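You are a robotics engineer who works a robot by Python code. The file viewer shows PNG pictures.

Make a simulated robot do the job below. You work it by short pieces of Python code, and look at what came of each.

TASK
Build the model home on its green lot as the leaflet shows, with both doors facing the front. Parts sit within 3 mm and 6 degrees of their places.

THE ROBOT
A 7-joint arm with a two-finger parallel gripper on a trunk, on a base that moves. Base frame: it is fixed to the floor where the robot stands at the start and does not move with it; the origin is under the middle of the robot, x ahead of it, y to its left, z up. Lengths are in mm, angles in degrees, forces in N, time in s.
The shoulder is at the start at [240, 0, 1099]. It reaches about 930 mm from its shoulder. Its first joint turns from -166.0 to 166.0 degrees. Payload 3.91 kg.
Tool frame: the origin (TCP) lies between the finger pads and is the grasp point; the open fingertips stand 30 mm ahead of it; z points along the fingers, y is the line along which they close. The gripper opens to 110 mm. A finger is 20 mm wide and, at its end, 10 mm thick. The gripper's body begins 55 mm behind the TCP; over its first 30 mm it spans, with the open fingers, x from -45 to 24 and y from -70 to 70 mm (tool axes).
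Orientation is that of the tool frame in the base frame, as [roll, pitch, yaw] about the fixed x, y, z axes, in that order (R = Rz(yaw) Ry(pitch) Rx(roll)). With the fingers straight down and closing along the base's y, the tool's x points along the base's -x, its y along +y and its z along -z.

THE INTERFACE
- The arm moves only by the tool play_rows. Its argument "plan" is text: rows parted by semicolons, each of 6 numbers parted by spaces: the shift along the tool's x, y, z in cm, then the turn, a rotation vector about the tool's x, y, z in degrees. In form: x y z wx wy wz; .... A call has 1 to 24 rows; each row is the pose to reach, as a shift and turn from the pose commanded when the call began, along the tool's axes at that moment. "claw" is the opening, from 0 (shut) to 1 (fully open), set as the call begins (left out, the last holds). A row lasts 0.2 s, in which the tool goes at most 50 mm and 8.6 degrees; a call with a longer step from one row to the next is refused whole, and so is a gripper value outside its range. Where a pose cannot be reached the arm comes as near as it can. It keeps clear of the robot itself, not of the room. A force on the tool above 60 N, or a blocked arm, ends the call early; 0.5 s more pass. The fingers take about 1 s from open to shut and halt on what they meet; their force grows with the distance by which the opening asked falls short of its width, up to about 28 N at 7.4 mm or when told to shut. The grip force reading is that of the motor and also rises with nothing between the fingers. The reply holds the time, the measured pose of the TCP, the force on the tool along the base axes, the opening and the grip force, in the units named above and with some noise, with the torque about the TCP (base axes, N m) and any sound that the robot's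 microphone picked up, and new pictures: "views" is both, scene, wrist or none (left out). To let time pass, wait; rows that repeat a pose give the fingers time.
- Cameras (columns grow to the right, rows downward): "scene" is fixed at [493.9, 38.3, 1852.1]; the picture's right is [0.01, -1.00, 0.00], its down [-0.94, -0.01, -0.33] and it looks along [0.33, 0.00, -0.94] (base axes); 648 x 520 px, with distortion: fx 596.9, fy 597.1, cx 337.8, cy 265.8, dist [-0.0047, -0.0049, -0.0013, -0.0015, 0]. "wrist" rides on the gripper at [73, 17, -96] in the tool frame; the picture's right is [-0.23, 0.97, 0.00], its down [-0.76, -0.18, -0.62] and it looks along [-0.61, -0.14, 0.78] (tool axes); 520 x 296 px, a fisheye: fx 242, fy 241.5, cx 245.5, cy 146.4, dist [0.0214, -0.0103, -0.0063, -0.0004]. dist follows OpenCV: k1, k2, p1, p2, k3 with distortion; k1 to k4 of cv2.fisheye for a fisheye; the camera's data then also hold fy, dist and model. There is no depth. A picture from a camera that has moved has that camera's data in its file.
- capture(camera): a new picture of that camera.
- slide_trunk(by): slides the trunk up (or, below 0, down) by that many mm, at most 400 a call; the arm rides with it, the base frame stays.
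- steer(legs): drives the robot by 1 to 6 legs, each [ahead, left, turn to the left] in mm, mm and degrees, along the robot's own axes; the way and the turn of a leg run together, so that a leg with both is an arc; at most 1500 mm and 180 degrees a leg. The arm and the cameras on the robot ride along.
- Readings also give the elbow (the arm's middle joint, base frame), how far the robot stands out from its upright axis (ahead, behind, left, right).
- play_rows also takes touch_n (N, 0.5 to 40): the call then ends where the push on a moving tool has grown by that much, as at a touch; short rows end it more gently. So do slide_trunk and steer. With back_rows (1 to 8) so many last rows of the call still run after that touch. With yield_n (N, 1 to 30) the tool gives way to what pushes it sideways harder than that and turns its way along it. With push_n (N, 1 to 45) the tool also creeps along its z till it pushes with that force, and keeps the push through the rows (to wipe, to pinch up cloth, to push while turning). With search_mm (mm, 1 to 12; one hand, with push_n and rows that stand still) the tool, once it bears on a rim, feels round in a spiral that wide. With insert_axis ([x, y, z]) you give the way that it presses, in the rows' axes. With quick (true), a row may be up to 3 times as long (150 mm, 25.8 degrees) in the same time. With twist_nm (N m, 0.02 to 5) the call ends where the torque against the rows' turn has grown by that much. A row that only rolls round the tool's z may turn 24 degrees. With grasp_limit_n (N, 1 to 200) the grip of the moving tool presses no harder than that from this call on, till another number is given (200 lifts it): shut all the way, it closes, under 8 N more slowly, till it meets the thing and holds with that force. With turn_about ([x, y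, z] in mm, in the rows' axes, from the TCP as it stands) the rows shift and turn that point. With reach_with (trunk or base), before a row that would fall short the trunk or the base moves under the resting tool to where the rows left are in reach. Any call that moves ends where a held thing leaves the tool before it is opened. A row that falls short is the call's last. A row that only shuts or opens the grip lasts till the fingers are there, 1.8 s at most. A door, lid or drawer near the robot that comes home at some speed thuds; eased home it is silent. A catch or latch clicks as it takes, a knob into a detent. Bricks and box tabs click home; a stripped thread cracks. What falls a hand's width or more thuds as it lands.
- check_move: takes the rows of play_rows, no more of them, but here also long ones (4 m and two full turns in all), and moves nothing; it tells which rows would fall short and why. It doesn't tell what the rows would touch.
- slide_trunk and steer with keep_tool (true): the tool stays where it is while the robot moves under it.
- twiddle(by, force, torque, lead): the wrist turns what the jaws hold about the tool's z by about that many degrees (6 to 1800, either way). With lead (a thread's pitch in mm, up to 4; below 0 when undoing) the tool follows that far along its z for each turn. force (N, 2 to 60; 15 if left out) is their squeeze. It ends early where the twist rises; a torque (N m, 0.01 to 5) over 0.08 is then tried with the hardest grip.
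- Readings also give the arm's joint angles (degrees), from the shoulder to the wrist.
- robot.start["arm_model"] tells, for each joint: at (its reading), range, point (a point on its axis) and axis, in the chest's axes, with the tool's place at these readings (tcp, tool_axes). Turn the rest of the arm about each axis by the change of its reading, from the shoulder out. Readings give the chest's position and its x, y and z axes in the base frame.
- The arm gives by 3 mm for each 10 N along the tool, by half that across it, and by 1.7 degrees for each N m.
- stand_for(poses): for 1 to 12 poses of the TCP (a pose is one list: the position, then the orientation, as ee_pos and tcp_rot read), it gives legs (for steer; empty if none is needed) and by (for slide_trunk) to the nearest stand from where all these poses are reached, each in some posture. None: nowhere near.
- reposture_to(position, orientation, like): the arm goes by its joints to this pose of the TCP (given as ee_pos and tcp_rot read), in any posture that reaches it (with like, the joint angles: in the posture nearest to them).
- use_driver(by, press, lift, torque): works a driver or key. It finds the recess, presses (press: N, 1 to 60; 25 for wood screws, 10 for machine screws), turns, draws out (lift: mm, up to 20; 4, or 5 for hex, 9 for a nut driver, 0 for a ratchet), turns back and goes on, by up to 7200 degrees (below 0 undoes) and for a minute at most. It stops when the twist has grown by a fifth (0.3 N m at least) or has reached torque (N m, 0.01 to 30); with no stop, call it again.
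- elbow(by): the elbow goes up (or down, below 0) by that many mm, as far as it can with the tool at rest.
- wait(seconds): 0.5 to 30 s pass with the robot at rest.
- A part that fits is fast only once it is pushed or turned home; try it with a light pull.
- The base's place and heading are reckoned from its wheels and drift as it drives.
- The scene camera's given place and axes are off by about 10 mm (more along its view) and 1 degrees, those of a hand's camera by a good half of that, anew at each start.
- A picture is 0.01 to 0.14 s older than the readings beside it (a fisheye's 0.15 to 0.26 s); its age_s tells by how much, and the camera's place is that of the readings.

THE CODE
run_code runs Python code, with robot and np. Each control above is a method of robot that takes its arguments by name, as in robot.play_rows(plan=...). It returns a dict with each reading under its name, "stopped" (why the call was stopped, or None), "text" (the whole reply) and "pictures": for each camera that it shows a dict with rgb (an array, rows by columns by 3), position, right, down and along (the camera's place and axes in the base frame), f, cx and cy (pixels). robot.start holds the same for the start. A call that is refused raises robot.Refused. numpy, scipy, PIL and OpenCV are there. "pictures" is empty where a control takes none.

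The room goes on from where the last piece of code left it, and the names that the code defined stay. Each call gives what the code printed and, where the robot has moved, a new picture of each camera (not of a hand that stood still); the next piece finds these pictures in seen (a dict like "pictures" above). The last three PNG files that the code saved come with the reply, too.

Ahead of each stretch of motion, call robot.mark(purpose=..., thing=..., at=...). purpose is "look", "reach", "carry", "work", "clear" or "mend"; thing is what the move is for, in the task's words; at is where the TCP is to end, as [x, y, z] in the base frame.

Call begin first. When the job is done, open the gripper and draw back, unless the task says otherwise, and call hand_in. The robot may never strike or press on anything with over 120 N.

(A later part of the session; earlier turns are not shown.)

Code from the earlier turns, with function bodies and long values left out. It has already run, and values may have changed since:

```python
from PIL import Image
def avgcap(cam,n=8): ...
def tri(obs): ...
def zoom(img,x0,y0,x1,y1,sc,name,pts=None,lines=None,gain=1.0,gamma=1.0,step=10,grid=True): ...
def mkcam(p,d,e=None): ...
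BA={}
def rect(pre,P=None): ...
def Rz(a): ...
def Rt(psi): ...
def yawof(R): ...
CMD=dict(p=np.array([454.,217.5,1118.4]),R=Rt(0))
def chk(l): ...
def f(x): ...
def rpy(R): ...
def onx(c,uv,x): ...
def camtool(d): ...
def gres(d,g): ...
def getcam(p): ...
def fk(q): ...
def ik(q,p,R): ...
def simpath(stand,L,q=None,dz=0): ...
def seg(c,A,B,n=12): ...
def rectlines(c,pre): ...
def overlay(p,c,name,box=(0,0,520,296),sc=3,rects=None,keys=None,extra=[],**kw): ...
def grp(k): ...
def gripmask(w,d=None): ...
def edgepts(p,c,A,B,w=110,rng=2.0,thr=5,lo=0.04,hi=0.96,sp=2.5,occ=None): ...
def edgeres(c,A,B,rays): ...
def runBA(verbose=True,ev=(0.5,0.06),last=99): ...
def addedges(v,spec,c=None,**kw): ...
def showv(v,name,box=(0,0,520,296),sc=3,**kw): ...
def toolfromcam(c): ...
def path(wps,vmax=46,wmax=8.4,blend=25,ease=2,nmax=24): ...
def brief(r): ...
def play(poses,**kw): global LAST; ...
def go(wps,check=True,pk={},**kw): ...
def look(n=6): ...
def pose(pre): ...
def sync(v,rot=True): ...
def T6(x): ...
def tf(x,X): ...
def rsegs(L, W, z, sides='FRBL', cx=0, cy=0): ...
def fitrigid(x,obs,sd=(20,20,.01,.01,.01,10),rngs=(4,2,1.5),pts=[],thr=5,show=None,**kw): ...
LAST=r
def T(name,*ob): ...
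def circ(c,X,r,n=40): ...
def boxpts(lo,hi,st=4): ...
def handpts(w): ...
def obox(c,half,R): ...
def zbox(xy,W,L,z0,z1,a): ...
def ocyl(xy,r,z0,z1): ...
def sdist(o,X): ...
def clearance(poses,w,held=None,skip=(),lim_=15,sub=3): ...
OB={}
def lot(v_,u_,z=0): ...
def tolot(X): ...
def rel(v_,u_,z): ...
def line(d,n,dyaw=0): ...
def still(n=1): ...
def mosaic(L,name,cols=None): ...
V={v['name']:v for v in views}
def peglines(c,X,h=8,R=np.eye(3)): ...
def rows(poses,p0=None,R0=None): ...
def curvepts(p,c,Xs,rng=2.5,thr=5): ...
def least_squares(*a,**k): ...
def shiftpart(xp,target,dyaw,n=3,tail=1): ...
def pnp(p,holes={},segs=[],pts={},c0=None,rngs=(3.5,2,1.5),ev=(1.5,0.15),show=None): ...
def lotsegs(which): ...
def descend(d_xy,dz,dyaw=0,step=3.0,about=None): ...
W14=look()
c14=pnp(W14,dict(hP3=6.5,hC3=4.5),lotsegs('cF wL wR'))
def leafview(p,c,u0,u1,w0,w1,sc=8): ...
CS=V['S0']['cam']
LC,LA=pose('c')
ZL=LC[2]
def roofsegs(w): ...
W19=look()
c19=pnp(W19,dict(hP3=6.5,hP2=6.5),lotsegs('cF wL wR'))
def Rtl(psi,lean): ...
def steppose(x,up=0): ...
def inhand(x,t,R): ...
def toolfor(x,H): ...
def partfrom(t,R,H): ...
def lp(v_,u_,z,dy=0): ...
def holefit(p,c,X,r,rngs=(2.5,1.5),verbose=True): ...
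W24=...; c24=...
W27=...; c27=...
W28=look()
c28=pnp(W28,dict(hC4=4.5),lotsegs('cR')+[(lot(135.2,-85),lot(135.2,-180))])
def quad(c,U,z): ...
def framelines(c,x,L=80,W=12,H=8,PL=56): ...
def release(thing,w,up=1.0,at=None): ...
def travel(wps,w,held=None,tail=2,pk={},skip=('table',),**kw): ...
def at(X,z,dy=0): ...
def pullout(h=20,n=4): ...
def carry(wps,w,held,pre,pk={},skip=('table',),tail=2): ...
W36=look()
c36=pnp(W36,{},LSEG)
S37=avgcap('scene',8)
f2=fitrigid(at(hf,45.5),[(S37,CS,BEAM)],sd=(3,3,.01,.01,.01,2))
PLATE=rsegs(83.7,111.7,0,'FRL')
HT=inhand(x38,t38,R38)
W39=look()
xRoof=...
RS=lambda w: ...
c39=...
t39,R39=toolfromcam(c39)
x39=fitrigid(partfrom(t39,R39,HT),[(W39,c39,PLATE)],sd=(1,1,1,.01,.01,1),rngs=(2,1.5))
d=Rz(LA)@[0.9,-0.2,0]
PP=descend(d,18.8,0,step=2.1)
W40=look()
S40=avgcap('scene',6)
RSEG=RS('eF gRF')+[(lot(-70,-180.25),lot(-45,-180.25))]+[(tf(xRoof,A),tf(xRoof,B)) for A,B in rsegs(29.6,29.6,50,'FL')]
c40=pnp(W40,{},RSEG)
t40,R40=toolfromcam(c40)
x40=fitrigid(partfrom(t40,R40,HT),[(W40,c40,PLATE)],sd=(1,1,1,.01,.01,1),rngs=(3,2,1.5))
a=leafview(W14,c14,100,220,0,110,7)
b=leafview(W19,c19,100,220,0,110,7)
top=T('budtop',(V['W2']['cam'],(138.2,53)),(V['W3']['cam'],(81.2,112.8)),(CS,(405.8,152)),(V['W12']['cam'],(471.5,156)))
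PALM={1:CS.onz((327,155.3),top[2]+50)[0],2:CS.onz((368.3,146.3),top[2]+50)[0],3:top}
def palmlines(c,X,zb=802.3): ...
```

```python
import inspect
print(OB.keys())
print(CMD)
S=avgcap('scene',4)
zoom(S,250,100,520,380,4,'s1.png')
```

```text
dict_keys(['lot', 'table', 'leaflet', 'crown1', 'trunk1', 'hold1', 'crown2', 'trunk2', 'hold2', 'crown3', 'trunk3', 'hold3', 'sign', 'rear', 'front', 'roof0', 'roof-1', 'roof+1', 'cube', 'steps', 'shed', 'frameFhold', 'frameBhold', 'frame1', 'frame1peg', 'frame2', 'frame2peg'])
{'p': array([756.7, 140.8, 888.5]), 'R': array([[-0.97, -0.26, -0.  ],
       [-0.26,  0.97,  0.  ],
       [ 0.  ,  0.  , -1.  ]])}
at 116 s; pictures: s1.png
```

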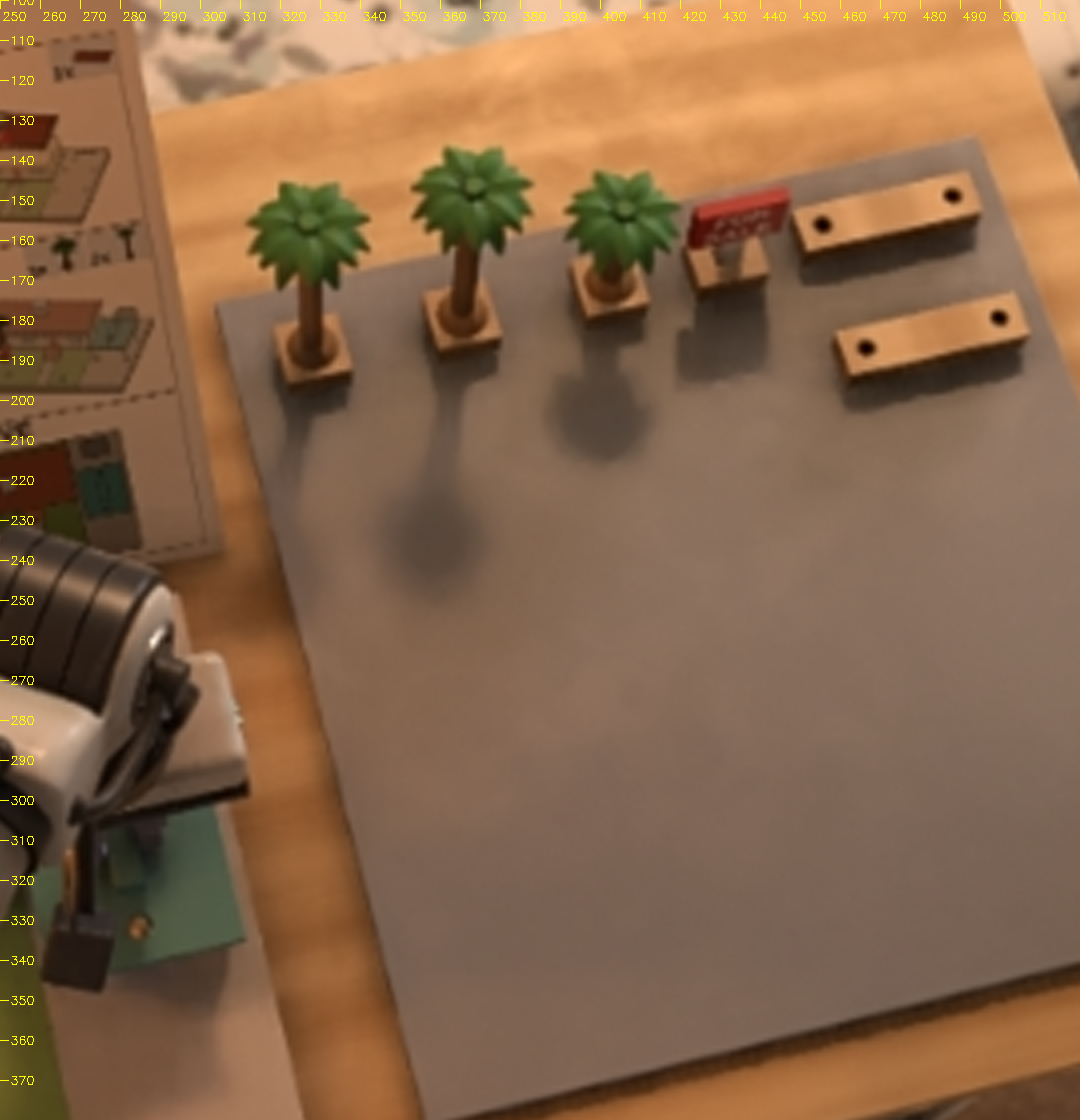

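```python
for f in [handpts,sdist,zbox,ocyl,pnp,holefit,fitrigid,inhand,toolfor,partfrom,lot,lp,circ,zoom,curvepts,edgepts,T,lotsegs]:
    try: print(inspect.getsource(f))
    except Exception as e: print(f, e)
for k in OB: print(k,OB[k])
print(PALM)
S=avgcap('scene',12)
L=[]
for k in PALM: L+=palmlines(CS,np.array(PALM[k]))
zoom(S,380,130,455,190,14,'s2.png')
zoom(S,300,125,455,205,7,'s3.png',lines=L)
```

```text
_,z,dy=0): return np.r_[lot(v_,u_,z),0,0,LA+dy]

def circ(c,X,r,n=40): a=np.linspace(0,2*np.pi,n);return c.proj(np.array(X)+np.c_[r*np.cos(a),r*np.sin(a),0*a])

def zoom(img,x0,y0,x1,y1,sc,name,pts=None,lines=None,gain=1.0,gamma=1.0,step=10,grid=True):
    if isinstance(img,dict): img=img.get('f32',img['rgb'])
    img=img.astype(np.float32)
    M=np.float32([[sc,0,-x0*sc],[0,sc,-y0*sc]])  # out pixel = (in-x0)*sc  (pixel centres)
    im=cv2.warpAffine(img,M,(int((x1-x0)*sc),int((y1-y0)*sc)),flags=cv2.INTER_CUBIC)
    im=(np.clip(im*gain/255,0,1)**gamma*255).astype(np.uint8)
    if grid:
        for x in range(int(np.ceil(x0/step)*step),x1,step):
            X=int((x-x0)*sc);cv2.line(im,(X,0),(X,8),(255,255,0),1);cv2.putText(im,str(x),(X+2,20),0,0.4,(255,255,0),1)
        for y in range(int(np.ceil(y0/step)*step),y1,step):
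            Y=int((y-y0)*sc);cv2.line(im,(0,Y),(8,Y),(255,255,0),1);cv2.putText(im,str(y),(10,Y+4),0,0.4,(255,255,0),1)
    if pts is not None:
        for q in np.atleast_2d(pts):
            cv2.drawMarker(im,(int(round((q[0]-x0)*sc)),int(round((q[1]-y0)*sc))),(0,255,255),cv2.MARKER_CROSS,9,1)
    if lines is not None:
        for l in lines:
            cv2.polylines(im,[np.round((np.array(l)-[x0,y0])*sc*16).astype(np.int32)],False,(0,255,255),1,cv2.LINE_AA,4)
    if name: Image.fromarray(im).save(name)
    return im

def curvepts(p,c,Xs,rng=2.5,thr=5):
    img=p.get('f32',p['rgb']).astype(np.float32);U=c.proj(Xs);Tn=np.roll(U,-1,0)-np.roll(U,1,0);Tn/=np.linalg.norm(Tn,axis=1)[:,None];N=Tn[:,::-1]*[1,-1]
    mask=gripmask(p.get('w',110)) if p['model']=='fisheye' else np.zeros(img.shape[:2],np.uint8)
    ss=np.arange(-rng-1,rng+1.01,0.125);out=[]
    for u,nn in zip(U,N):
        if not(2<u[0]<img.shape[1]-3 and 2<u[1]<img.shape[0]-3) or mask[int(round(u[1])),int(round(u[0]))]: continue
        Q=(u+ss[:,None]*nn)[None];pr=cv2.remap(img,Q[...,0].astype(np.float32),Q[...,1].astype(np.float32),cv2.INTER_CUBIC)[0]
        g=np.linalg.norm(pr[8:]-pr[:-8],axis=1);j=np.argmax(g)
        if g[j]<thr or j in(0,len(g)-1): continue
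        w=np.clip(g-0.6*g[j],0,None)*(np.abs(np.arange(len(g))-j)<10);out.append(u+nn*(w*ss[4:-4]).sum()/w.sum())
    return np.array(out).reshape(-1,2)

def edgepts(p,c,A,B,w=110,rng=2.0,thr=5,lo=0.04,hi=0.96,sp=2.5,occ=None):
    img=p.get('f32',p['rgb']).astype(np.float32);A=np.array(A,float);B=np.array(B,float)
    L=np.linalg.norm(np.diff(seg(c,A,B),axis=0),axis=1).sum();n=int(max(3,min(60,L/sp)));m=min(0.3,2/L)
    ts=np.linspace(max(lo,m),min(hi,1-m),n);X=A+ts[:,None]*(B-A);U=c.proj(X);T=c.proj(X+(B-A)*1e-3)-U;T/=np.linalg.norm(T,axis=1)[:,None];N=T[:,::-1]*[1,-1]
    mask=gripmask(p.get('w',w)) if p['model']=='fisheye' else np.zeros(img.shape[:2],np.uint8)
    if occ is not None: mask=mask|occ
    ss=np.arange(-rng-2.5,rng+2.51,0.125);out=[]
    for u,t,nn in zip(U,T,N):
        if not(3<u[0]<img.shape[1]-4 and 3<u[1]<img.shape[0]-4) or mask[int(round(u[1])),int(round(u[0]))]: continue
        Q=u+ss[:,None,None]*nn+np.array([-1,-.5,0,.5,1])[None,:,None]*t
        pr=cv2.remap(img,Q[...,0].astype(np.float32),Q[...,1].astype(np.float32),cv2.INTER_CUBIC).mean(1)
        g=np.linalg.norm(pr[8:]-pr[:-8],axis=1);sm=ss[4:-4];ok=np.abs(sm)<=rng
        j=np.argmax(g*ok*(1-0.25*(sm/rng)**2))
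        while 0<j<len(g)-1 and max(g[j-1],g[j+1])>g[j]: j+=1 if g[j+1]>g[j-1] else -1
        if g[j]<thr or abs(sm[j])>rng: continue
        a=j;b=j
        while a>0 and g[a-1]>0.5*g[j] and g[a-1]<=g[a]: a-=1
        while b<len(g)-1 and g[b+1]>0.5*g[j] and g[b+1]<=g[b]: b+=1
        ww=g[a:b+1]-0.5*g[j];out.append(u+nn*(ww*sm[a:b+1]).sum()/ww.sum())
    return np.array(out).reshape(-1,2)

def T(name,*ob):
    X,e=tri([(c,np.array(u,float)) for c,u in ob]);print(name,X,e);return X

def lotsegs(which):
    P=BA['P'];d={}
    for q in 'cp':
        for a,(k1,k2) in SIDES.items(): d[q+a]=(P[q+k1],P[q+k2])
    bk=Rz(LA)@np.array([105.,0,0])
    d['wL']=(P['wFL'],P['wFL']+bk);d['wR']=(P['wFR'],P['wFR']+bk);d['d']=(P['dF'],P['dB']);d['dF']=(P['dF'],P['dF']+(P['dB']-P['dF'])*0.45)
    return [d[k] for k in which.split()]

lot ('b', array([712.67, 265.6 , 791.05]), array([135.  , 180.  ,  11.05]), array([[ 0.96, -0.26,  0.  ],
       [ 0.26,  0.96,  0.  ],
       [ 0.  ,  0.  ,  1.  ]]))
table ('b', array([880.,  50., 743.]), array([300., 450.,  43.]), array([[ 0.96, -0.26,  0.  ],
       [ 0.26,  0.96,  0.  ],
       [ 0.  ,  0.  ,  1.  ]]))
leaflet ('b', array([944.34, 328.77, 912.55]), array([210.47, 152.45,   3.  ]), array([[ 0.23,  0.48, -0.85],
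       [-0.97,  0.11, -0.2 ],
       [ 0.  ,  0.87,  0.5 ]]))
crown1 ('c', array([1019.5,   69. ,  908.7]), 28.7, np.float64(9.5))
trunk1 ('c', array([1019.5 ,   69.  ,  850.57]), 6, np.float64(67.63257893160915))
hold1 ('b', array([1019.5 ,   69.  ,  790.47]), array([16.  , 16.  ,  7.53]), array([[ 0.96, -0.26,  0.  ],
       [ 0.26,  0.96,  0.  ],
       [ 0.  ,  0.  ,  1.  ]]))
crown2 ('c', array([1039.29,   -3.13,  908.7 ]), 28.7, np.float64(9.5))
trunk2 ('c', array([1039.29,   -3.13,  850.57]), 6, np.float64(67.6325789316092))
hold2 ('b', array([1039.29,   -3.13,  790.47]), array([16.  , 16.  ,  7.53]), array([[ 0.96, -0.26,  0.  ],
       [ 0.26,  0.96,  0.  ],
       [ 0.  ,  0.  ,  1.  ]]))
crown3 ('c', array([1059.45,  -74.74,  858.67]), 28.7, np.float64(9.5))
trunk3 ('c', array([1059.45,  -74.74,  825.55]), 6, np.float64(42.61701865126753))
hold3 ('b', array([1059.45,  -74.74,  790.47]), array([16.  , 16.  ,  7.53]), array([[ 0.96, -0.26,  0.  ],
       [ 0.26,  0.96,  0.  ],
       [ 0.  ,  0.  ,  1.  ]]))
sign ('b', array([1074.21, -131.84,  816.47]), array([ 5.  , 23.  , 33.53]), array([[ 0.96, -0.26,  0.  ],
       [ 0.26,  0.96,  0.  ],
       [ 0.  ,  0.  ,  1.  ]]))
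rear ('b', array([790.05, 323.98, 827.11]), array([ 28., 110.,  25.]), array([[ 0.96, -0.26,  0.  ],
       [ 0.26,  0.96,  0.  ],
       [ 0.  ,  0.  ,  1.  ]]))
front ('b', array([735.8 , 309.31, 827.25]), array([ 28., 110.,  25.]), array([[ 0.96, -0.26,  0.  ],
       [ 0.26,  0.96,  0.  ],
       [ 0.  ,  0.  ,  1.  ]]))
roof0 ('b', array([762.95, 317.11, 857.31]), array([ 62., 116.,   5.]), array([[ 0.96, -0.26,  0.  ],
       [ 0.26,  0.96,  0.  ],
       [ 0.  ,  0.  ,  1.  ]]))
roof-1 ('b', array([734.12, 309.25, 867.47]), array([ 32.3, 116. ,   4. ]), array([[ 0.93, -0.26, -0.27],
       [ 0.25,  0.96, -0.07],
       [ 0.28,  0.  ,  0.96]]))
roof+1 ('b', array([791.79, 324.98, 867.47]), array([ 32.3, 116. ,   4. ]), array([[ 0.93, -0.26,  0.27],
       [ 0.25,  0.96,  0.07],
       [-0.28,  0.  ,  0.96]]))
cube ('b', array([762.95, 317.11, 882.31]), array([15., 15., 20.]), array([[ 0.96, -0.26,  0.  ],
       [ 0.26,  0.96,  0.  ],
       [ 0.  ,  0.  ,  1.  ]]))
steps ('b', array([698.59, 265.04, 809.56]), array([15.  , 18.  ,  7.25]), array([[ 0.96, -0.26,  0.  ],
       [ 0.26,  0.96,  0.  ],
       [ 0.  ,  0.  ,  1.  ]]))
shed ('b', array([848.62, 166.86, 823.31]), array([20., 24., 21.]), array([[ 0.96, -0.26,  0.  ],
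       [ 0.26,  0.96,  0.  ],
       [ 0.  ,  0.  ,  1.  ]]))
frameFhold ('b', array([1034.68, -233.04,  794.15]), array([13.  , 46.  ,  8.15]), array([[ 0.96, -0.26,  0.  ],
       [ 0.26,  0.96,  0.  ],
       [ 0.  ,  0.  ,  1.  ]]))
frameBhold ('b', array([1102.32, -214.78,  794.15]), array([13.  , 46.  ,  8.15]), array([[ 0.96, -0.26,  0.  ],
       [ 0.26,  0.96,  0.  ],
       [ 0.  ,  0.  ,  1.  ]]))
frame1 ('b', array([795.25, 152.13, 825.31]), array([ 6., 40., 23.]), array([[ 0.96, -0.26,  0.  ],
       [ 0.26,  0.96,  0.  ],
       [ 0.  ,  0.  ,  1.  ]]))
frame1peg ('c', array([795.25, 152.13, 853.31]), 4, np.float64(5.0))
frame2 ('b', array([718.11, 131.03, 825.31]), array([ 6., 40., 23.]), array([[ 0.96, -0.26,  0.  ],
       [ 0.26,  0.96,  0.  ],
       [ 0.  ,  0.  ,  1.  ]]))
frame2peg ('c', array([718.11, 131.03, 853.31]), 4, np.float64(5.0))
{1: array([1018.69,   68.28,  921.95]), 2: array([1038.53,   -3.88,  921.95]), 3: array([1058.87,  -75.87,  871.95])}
at 116 s; pictures: s2.png, s3.png
```

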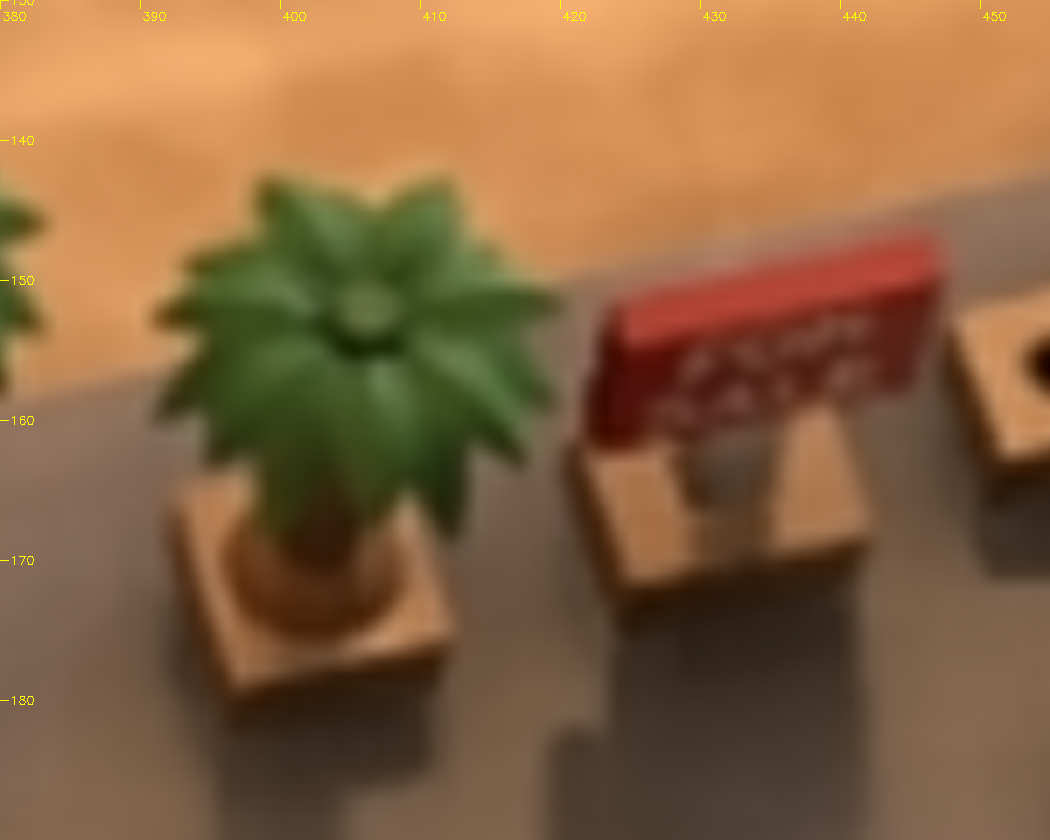

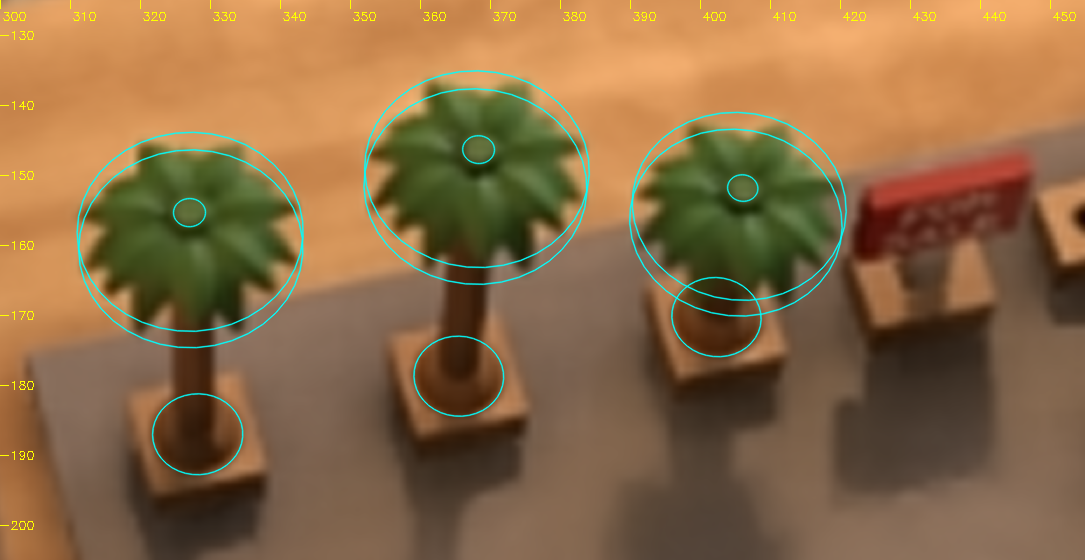

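```python
print(LAST['text'])
for k in ['hP1','hP2','hP3','hS']: print(k,BA['P'][k],tolot(BA['P'][k]))
print(BA['P'].keys())
```

```text
t: 116.2
ee_pos: [756.7, 140.8, 888.5]
tcp_rot: [179.8, 0.0, -164.8]
ft_force: [0.5, 0.1, 0.9]
wrist_torque: [-0.03, 0.0, 0.02]
gripper_width: 13.0
finger_force: 22.2
joint angles: [-85.4, 103.3, 98.8, 120.4, -97.3, -76.0, -33.3]
elbow: [416.1, 215.2, 1174.8]
joints allow a turn about the tool's z of: [200.0, -140.0]
trunk travel left (down, up): [-614.0, 68.0]
robot x, y, heading: [210.3, -193.6, 15.0]
stands out: [666.0, 340.0, 421.0, 340.0]
chest position: [345.8, -161.4, 1099.5]
chest axes: [[0.9662, 0.2578, 0.0001], [-0.2578, 0.9662, 0.0], [-0.0001, 0.0, 1.0]]
stopped in row 11: the force on the tool changed by as much as was asked; the commanded pose now lies on the row's line, as far along as the tool got
hP1 [634.64 397.74 802.31] [-40.17 148.06   0.  ]
hP2 [572.9  380.78 802.31] [-104.19  147.94    0.  ]
hP3 [603.96 320.82 802.31] [-90.01  81.93   0.  ]
hS [621.69 198.99 802.31] [-104.97  -40.28    0.  ]
dict_keys(['cBL', 'cBR', 'cFL', 'cFR', 'cube_BL', 'cube_BR', 'cube_FL', 'cube_FR', 'dB', 'dF', 'fBL', 'fBR', 'fFL', 'fFR', 'hC1', 'hC2', 'hC3', 'hC4', 'hP1', 'hP2', 'hP3', 'hS', 'k3_FL', 'k3_FR', 'k_1BR', 'k_1FR', 'k_2BL', 'k_2BR', 'k_2FL', 'k_2FR', 'oBL', 'oBR', 'oFL', 'oFR', 'pBL', 'pBR', 'pFL', 'pFR', 'rBL', 'rBR', 'rFL', 'rFR', 'ridge_L', 'ridge_R', 'sheave_BL', 'sheave_BR', 'sheave_FL', 'sheave_FR', 'stop_a', 'stop_b', 'tBL', 'tFL', 'tFR', 'wFL', 'wFR'])
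at 116 s; pictures: none, as the robot has not moved
```

```python
for k in PALM:
    X=PALM[k];OB['crown%d'%k]=ocyl(X,28.7,X[2]-20,X[2]);OB['trunk%d'%k]=ocyl(X,6,786,X[2]);OB['hold%d'%k]=zbox(X,32,32,786,802.3,LA)
OB['sign']=zbox((1075,-135),10,46,786,854,LA)
release('carport roof',26)
OB['teal']=zbox(lot(10.5,-131.2),112,84,ZL+45,ZL+52,LA);OB['tealrib']=zbox(lot(10.5,-131.2),90,14,ZL+45,ZL+66,LA)
PS=-48.8;X=PALM[3];p=CMD['p'].copy()
hov=np.array([X[0],X[1],X[2]+31.4+16])
wps=[(p[0],p[1],p[2]+45,yawof(CMD['R'])),(hov[0]-70,hov[1]-15,hov[2]+22,PS),(*hov,PS)]
PP=path(wps,blend=30);clearance(PP,70,lim_=25,skip=('table',))
print([q[0].round(0).tolist() for q in PP])
print(robot.check_move(plan=rows(PP))['text'])
```

```text
t 117.1 ee [757.4, 140.0, 889.4] [179.8, 0.0, -164.8] F [0.2, -0.3, -0.1] T [0.01, -0.02, -0.01] w 25.8 0.0 q [-85.5, 103.3, 98.6, 120.4, -97.4, -76.1, -33.3] elb [416.1, 215.2, 1174.8] stopped None
    mean force [-0.18, 0.0, 0.08]
    joints allow a turn about the tool's z of [200.0, -140.0]
12 rows; {('f+', 'front'): (18.0, 0), ('f+', 'roof0'): (7.7, 0), ('f+', 'roof-1'): (7.4, 0), ('f+', 'teal'): (10.4, 0), ('f-', 'teal'): (10.1, 0), ('f+', 'crown2'): (12.7, 9), ('f+', 'crown3'): (18.5, 11), ('f-', 'crown3'): (18.5, 11)}
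[[757.0, 141.0, 905.0], [763.0, 135.0, 932.0], [793.0, 105.0, 936.0], [823.0, 74.0, 936.0], [853.0, 44.0, 937.0], [883.0, 14.0, 938.0], [914.0, -16.0, 939.0], [944.0, -46.0, 940.0], [974.0, -76.0, 941.0], [1016.0, -85.0, 933.0], [1045.0, -79.0, 924.0], [1059.0, -76.0, 919.0]]
every row is in reach
at 117 s; pictures: scene, wrist
```

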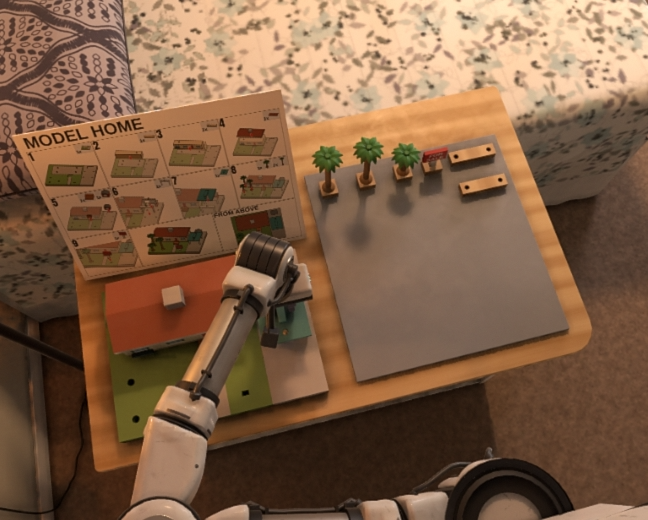

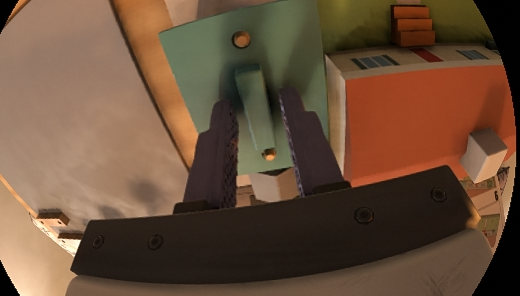

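```python
robot.mark(purpose='reach',thing='short palm',at=[round(X[0],1),round(X[1],1),883.0])
travel(wps,70,pk=dict(blend=30),claw=70/110)
WP3=look();c=getcam(WP3)
L=[]
for k in PALM: L+=palmlines(c,np.array(PALM[k]))
zoom(WP3,0,0,520,296,2.5,'w0.png',lines=L,step=20)
zoom(WP3,170,10,330,150,7,'w1.png',gain=1.3)
```

```text
12 rows; {('f+', 'front'): (18.0, 0), ('f+', 'roof0'): (7.7, 0), ('f+', 'roof-1'): (7.4, 0), ('f+', 'teal'): (10.4, 0), ('f-', 'teal'): (10.1, 0), ('f+', 'crown2'): (12.7, 9), ('f+', 'crown3'): (18.5, 11), ('f-', 'crown3'): (18.5, 11)}
t 120.1 ee [1058.9, -74.6, 917.8] [-179.9, 0.1, 131.3] F [-0.4, 0.1, 0.2] T [-0.01, -0.02, 0.02] w 69.8 0.0 q [-26.9, 97.7, 96.7, 72.9, -99.5, -85.9, 18.5] elb [733.2, 80.0, 1141.4] stopped None
    mean force [0.44, 0.32, -0.03]
    joints allow a turn about the tool's z of [150.0, -190.0]
cmd [1058.87  -75.87  919.35] -48.8 ee [1058.9, -74.6, 917.8] cam->tool [1060.85  -75.24  919.44] -48.75 z [0.0011, -0.0015, -1.0]
at 120 s; pictures: scene, wrist, w0.png, w1.png
```

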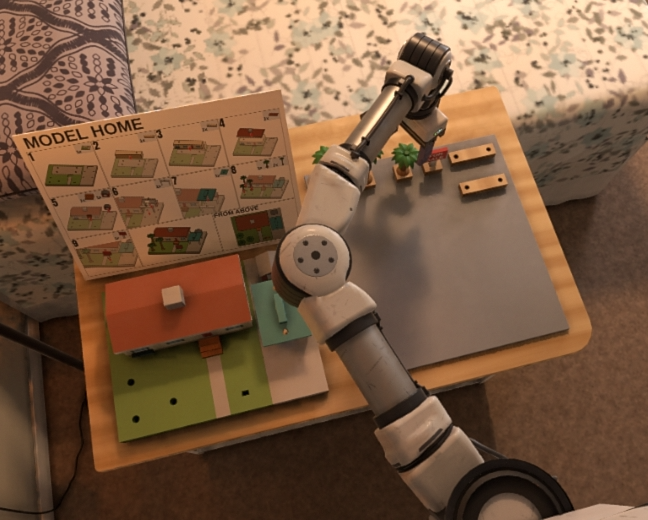

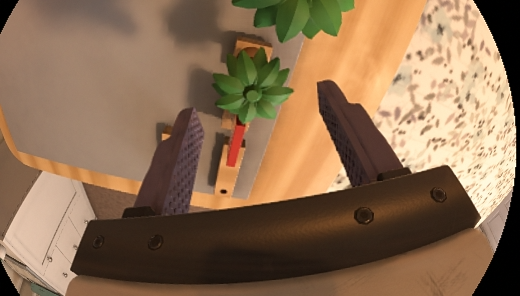

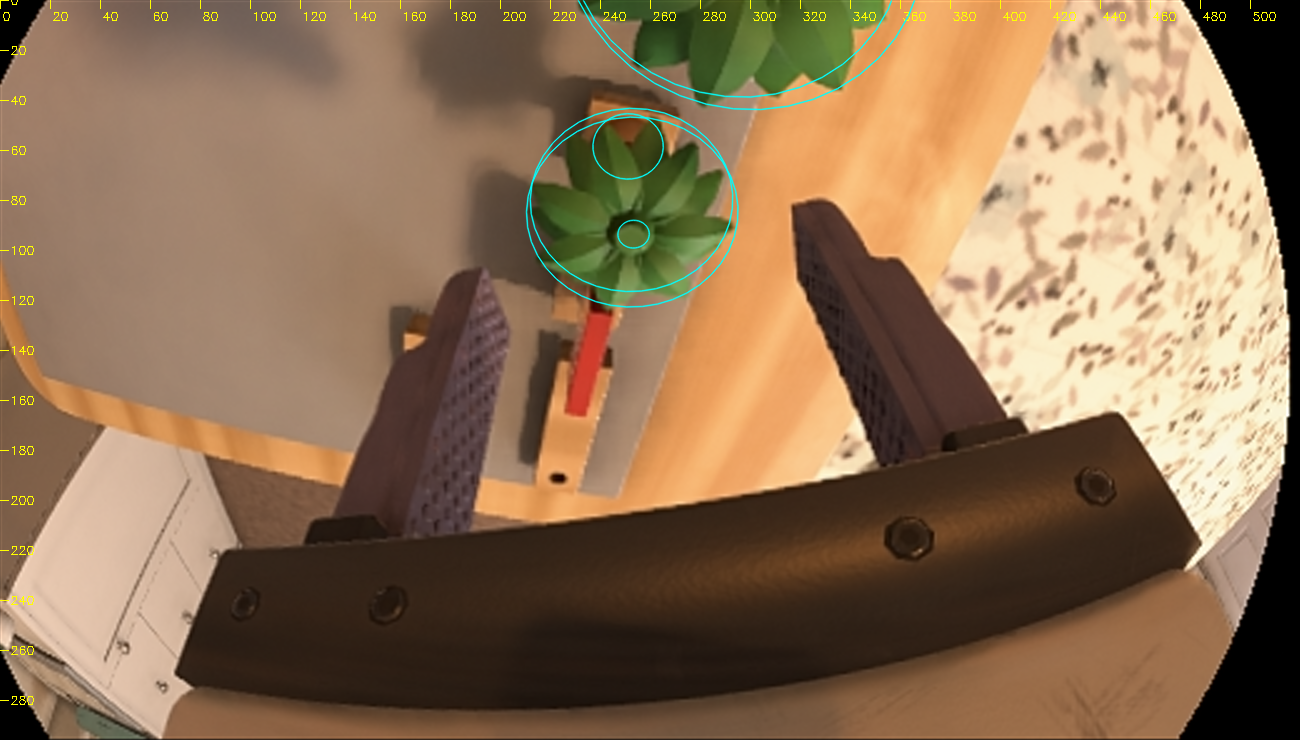

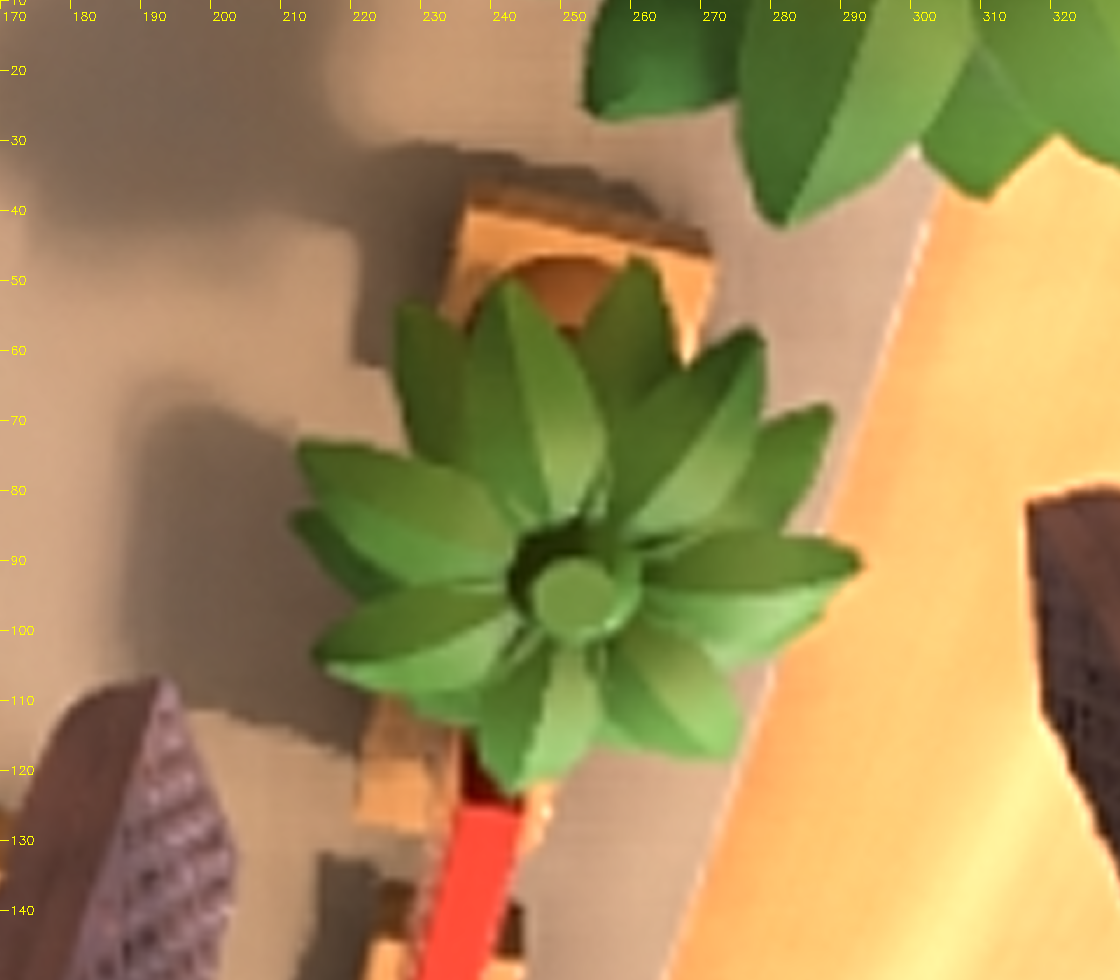

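```python
c=getcam(WP3);t,R=toolfromcam(c)
up=[(242.8,49.7),(278,57),(293,90.8),(274,118),(243.7,123.5),(214.3,103.6),(212.2,73.3)]
lo=[(227,52.7),(261.5,46.7),(288.8,68),(211,83.7)]
def palmfit(c,bud,up,lo,X0,z=None):
    X0=np.array(X0,float)
    def ang(u,dz): Y=c.onz(u,X0[2]+dz)[0]-X0;return np.degrees(np.arctan2(Y[1],Y[0]))
    au=np.array([ang(u,-9) for u in up]);al=np.array([ang(u,-17.5) for u in lo]);a0=au[0];st=360/7
    ku=np.round((au-a0)/st);kl=np.round((al-a0)/st-0.5)+0.5
    def pts(y):
        C=y[:3];f=lambda k,r,dz:C+np.c_[r*np.cos(np.radians(y[3]+k*st)),r*np.sin(np.radians(y[3]+k*st)),dz+0*k]
        return np.r_[[C],f(ku,y[4],y[5]),f(kl,y[6],y[7])]
    U=np.array([bud]+up+lo,float)
    so=least_squares(lambda y:np.r_[(c.proj(pts(y))-U).ravel(),(y[2]-X0[2])*5],np.r_[X0,a0,28,-9,28,-17.5])
    print(so.x,np.abs(so.fun).max());return so.x,pts(so.x)
y,Q=palmfit(c,(252.2,95.5),up,lo,PALM[3])
print(((Q-t)@R).round(1))
T('bud',(c,(252.2,95.5)),(CS,(406.2,151.8)))
T('signLF',(c,(235.3,124.7)),(CS,(424.8,154.8)));T('signLB',(c,(244.5,125.7)),(CS,(423.5,151.5)))
zoom(WP3,205,105,265,200,10,'w1.png',gain=1.0)
```

```text
[1058.76  -77.57  871.95  130.42   28.38   -9.48   28.25  -19.18] 2.0420396707284
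[[ -0.3  -3.1  47.5]
 [ 28.1  -2.7  56.9]
 [ 17.1  19.3  56.9]
 [ -7.   24.5  57. ]
 [-26.    8.8  57. ]
 [-25.7 -15.8  57. ]
 [ -6.2 -30.9  57. ]
 [ 17.7 -25.   56.9]
 [ 25.4 -15.   66.6]
 [ 25.    9.5  66.6]
 [  5.6  24.5  66.6]
 [  6.4 -30.6  66.7]]
bud [1058.15  -76.26  873.81] [array([-0.2, -0.7]), array([ 0.2, -0.2])]
signLF [1064.   -113.29  854.76] [array([-0.3, -0.5]), array([ 0.1, -0.2])]
signLB [1070.91 -110.93  854.71] [array([-0.2, -0.4]), array([ 0.1, -0.2])]
at 120 s; pictures: w1.png
```

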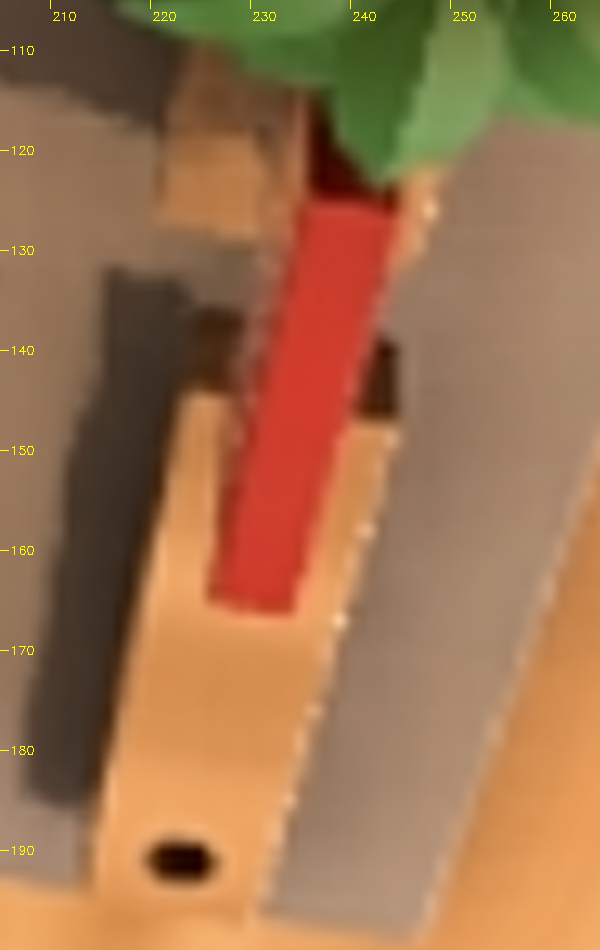

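```python
SG_LF=np.array([1064.0,-113.3,854.7]);print([c.onz(u,854.7)[0] for u in [(235.3,124.7),(244.5,125.7),(234.3,166.6),(225.8,165.3)]])
CMD.update(p=t,R=Rt(yawof(R)))
g=np.array([1058.5,-77.1,880.0])
PP=path([(g[0],g[1],t[2]-12,PS-0.5),(*g,PS-0.5)],vmax=14,blend=5,ease=1);clearance(PP,70,lim_=20)
r=play(PP+PP[-1:]*2)
WP3b=look();cb=getcam(WP3b)
zoom(WP3b,180,40,340,180,7,'w1.png',gain=1.3)
```

```text
[array([1064.42, -113.69,  854.7 ]), array([1071.2 , -111.17,  854.7 ]), array([1083.95, -154.88,  854.7 ]), array([1076.51, -157.04,  854.7 ])]
4 rows; {('f+', 'crown3'): (5.2, 1), ('f-', 'crown3'): (7.3, 1)}
t 121.3 ee [1056.2, -75.8, 880.3] [-180.0, 0.1, 130.7] F [0.1, 0.9, -0.8] T [0.03, 0.0, 0.01] w 69.8 0.1 q [-27.2, 94.4, 98.0, 74.1, -96.5, -83.5, 18.0] elb [733.7, 80.9, 1123.1] stopped None
    mean force [-0.3, -0.3, -0.56]
    joints allow a turn about the tool's z of [150.0, -190.0]
cmd [1058.5  -77.1  880. ] -49.3 ee [1056.2, -75.8, 880.3] cam->tool [1058.06  -76.94  880.32] -49.35 z [0.0, -0.0018, -1.0]
at 121 s; pictures: scene, wrist, w1.png
```

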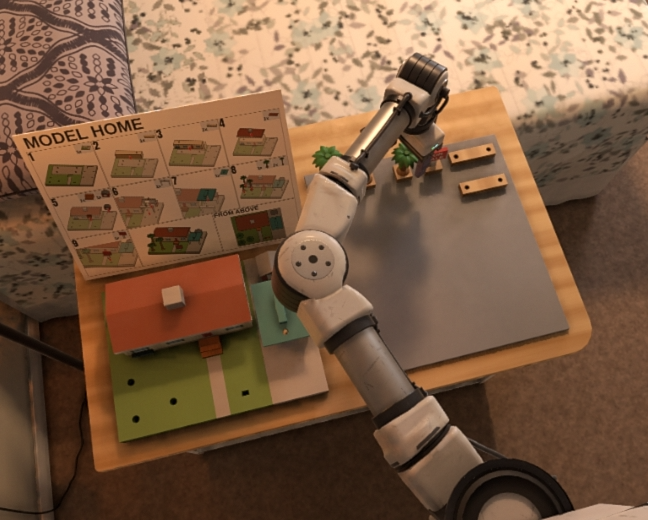

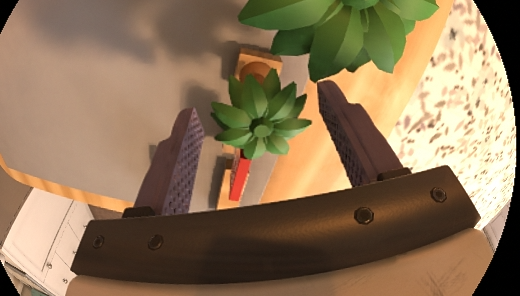

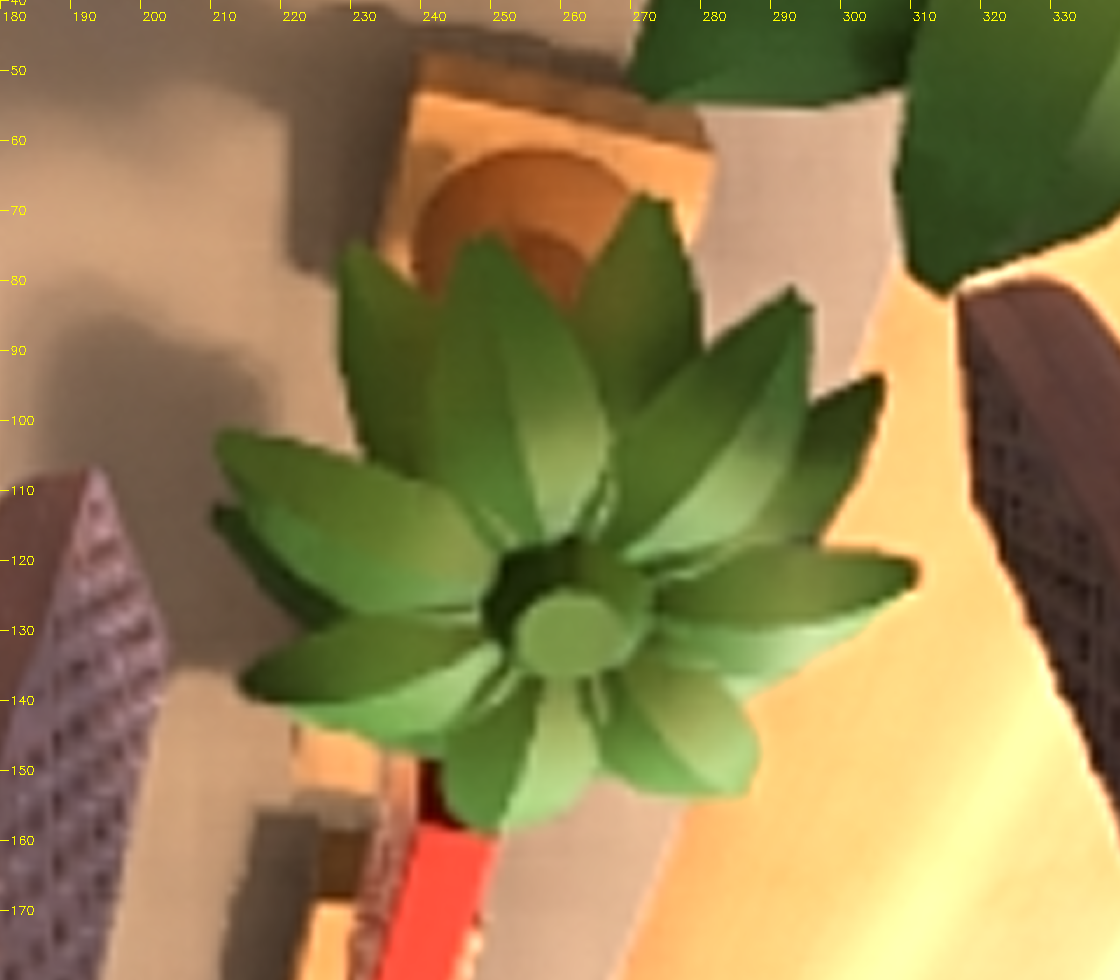

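```python
tb,Rb=toolfromcam(cb)
prs=dict(bud=((252.2,95.5),(261.4,130.7)),u0=((242.8,49.7),(249.7,73.2)),u1=((278,57),(293.5,81)),u2=((293,90.8),(311.5,121.5)),u5=((214.3,103.6),(213.7,137.5)),u6=((212.2,73.3),(210.5,101.7)),
 l0=((227,52.7),(230,74.5)),l1=((261.5,46.7),(272.5,67.7)),l2=((288.8,68),(306.3,93.5)),l6=((211,83.7),(209.8,113)))
for k,(a,b) in prs.items():
    X_,e=tri([(c,np.array(a)),(cb,np.array(b))]);print(k,X_,((X_-tb)@Rb).round(1),e)
def circfit(p,cm,X,r,a0,a1,rngs=(3,1.5),fixr=False,thr=5,n=40):
    X=np.array(X,float);a=np.radians(np.linspace(a0,a1,n))
    for rng in rngs:
        Xs=X+np.c_[r*np.cos(a),r*np.sin(a),0*a];U=curvepts(p,cm,Xs,rng,thr)[1:-1];Y=cm.onz(U,X[2])[:,:2]
        so=least_squares(lambda y:np.r_[np.hypot(*(Y-y[:2]).T)-y[2],(y[2]-r)*(30 if fixr else 0.01)],np.r_[X[:2],r],loss='cauchy',f_scale=0.2);X[:2]=so.x[:2];r=so.x[2]
    print('circ',X,round(r,2),len(U),np.round(np.median(np.abs(so.fun)),2));return X,r,U
Xc,rc,U=circfit(WP3b,cb,[1058.5,-77.1,802.3],12.5,90,215)
Xc2,rc2,U2=circfit(WP3,c,[1058.5,-77.1,802.3],rc,100,170,fixr=True)
Xb,rb,Ub=circfit(WP3b,cb,cb.onz((261.4,130.7),872)[0],4.3,0,360,(1.5,1))
zoom(WP3b,180,40,340,180,7,'w1.png',gain=1.3,lines=[circ(cb,Xc,rc),circ(cb,Xb,rb)])
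```

```text
bud [1059.02  -77.05  872.46] [-0.7  0.7  7.9] [array([ 0.4, -0.1]), array([-0.5,  0.1])]
u0 [1040.3   -54.35  866.99] [28.7  1.3 13.3] [array([ 0.5, -0.1]), array([-0.6,  0.1])]
u1 [1062.9   -49.62  860.86] [17.6 21.5 19.4] [array([ 0.1, -0.1]), array([-0.1,  0.1])]
u2 [1084.02  -64.31  863.34] [-7.3 27.9 17. ] [array([ 0.4, -0.2]), array([-0.5,  0.3])]
u5 [1041.21  -99.22  863.  ] [ -5.9 -27.3  17.4] [array([0.3, 0. ]), array([-0.3, -0. ])]
u6 [1030.75  -79.68  861.14] [ 15.7 -22.5  19.2] [array([0.4, 0. ]), array([-0.5, -0. ])]
l0 [1034.01  -64.56  853.47] [ 25.1 -10.2  26.8] [array([ 0.9, -0.1]), array([-1.1,  0.1])]
l1 [1050.78  -49.37  858.19] [25.7 12.5 22.1] [array([ 0.1, -0.1]), array([-0.1,  0.1])]
l2 [1074.31  -53.36  857.5 ] [ 7.3 27.7 22.8] [array([ 0.2, -0.1]), array([-0.2,  0.1])]
l6 [1033.6   -89.16  856.58] [  6.7 -26.5  23.8] [array([0.5, 0. ]), array([-0.7, -0. ])]
circ [1059.25  -77.63  802.3 ] 13.02 38 0.05
circ [1059.03  -77.44  802.3 ] 13.02 38 0.09
circ [1059.36  -77.3   872.  ] 3.9 33 0.05
at 121 s; pictures: w1.png
```

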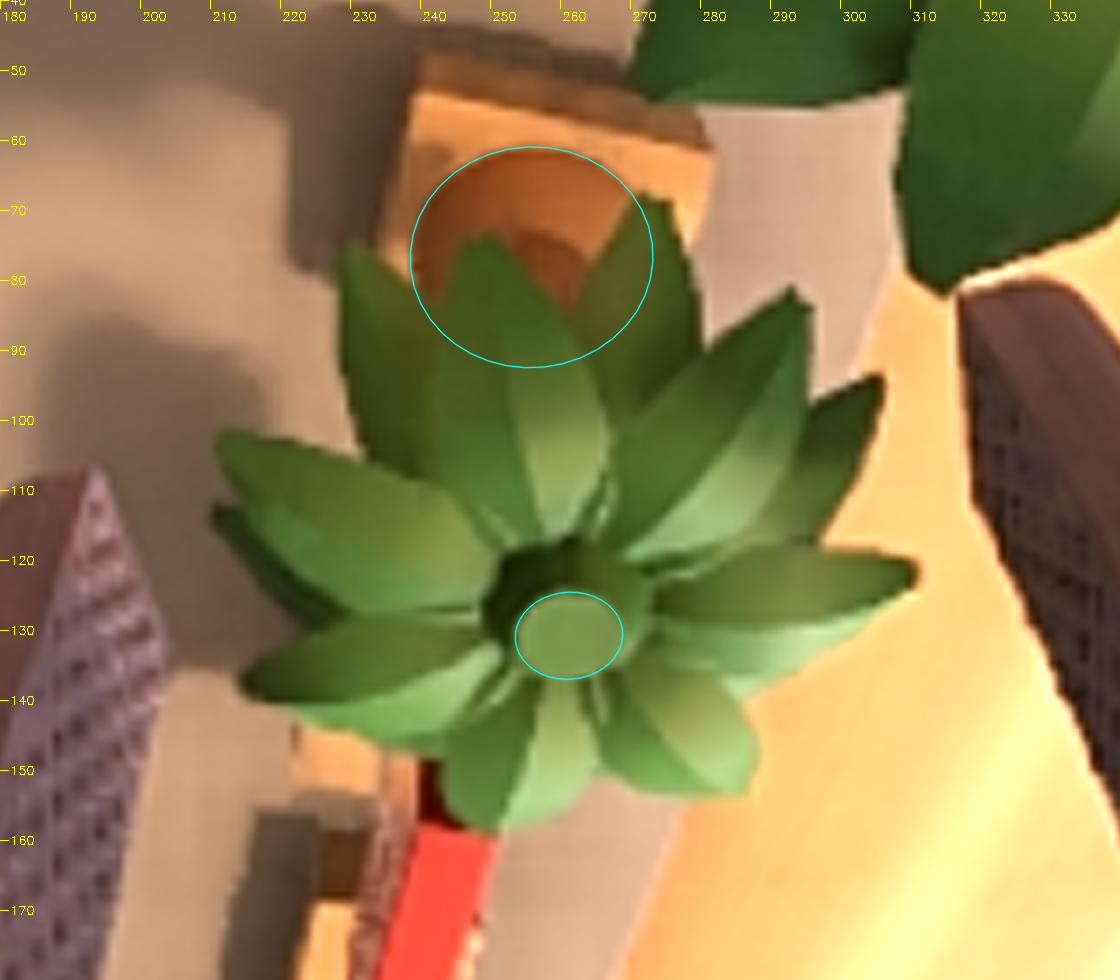

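```python
r=play(still(2),claw=0,grasp_limit_n=18)
WP3c=look();cc=getcam(WP3c)
Xc,rc,U=circfit(WP3c,cc,Xc,13.0,90,215,fixr=True)
Xb,rb,Ub=circfit(WP3c,cc,Xb,3.9,0,360,(3,1.5,1))
zoom(WP3c,180,40,340,180,7,'w1.png',gain=1.3,lines=[circ(cc,Xc,rc),circ(cc,Xb,rb)])
```

```text
t 122.7 ee [1056.4, -75.6, 880.2] [-180.0, 0.1, 130.7] F [0.6, 0.2, 0.1] T [0.02, -0.02, 0.01] w 54.6 16.1 q [-27.2, 94.4, 98.0, 74.1, -96.5, -83.5, 18.0] elb [733.7, 80.9, 1123.1] stopped None
    mean force [-0.09, 0.1, -0.07]
    joints allow a turn about the tool's z of [150.0, -190.0]
cmd [1058.5  -77.1  880. ] -49.3 ee [1056.4, -75.6, 880.2] cam->tool [1058.17  -76.84  880.23] -49.35 z [0.0001, -0.0019, -1.0]
circ [1058.73  -78.17  802.3 ] 13.0 38 0.05
circ [1058.68  -77.94  872.  ] 3.93 33 0.05
at 123 s; pictures: scene, wrist, w1.png
```

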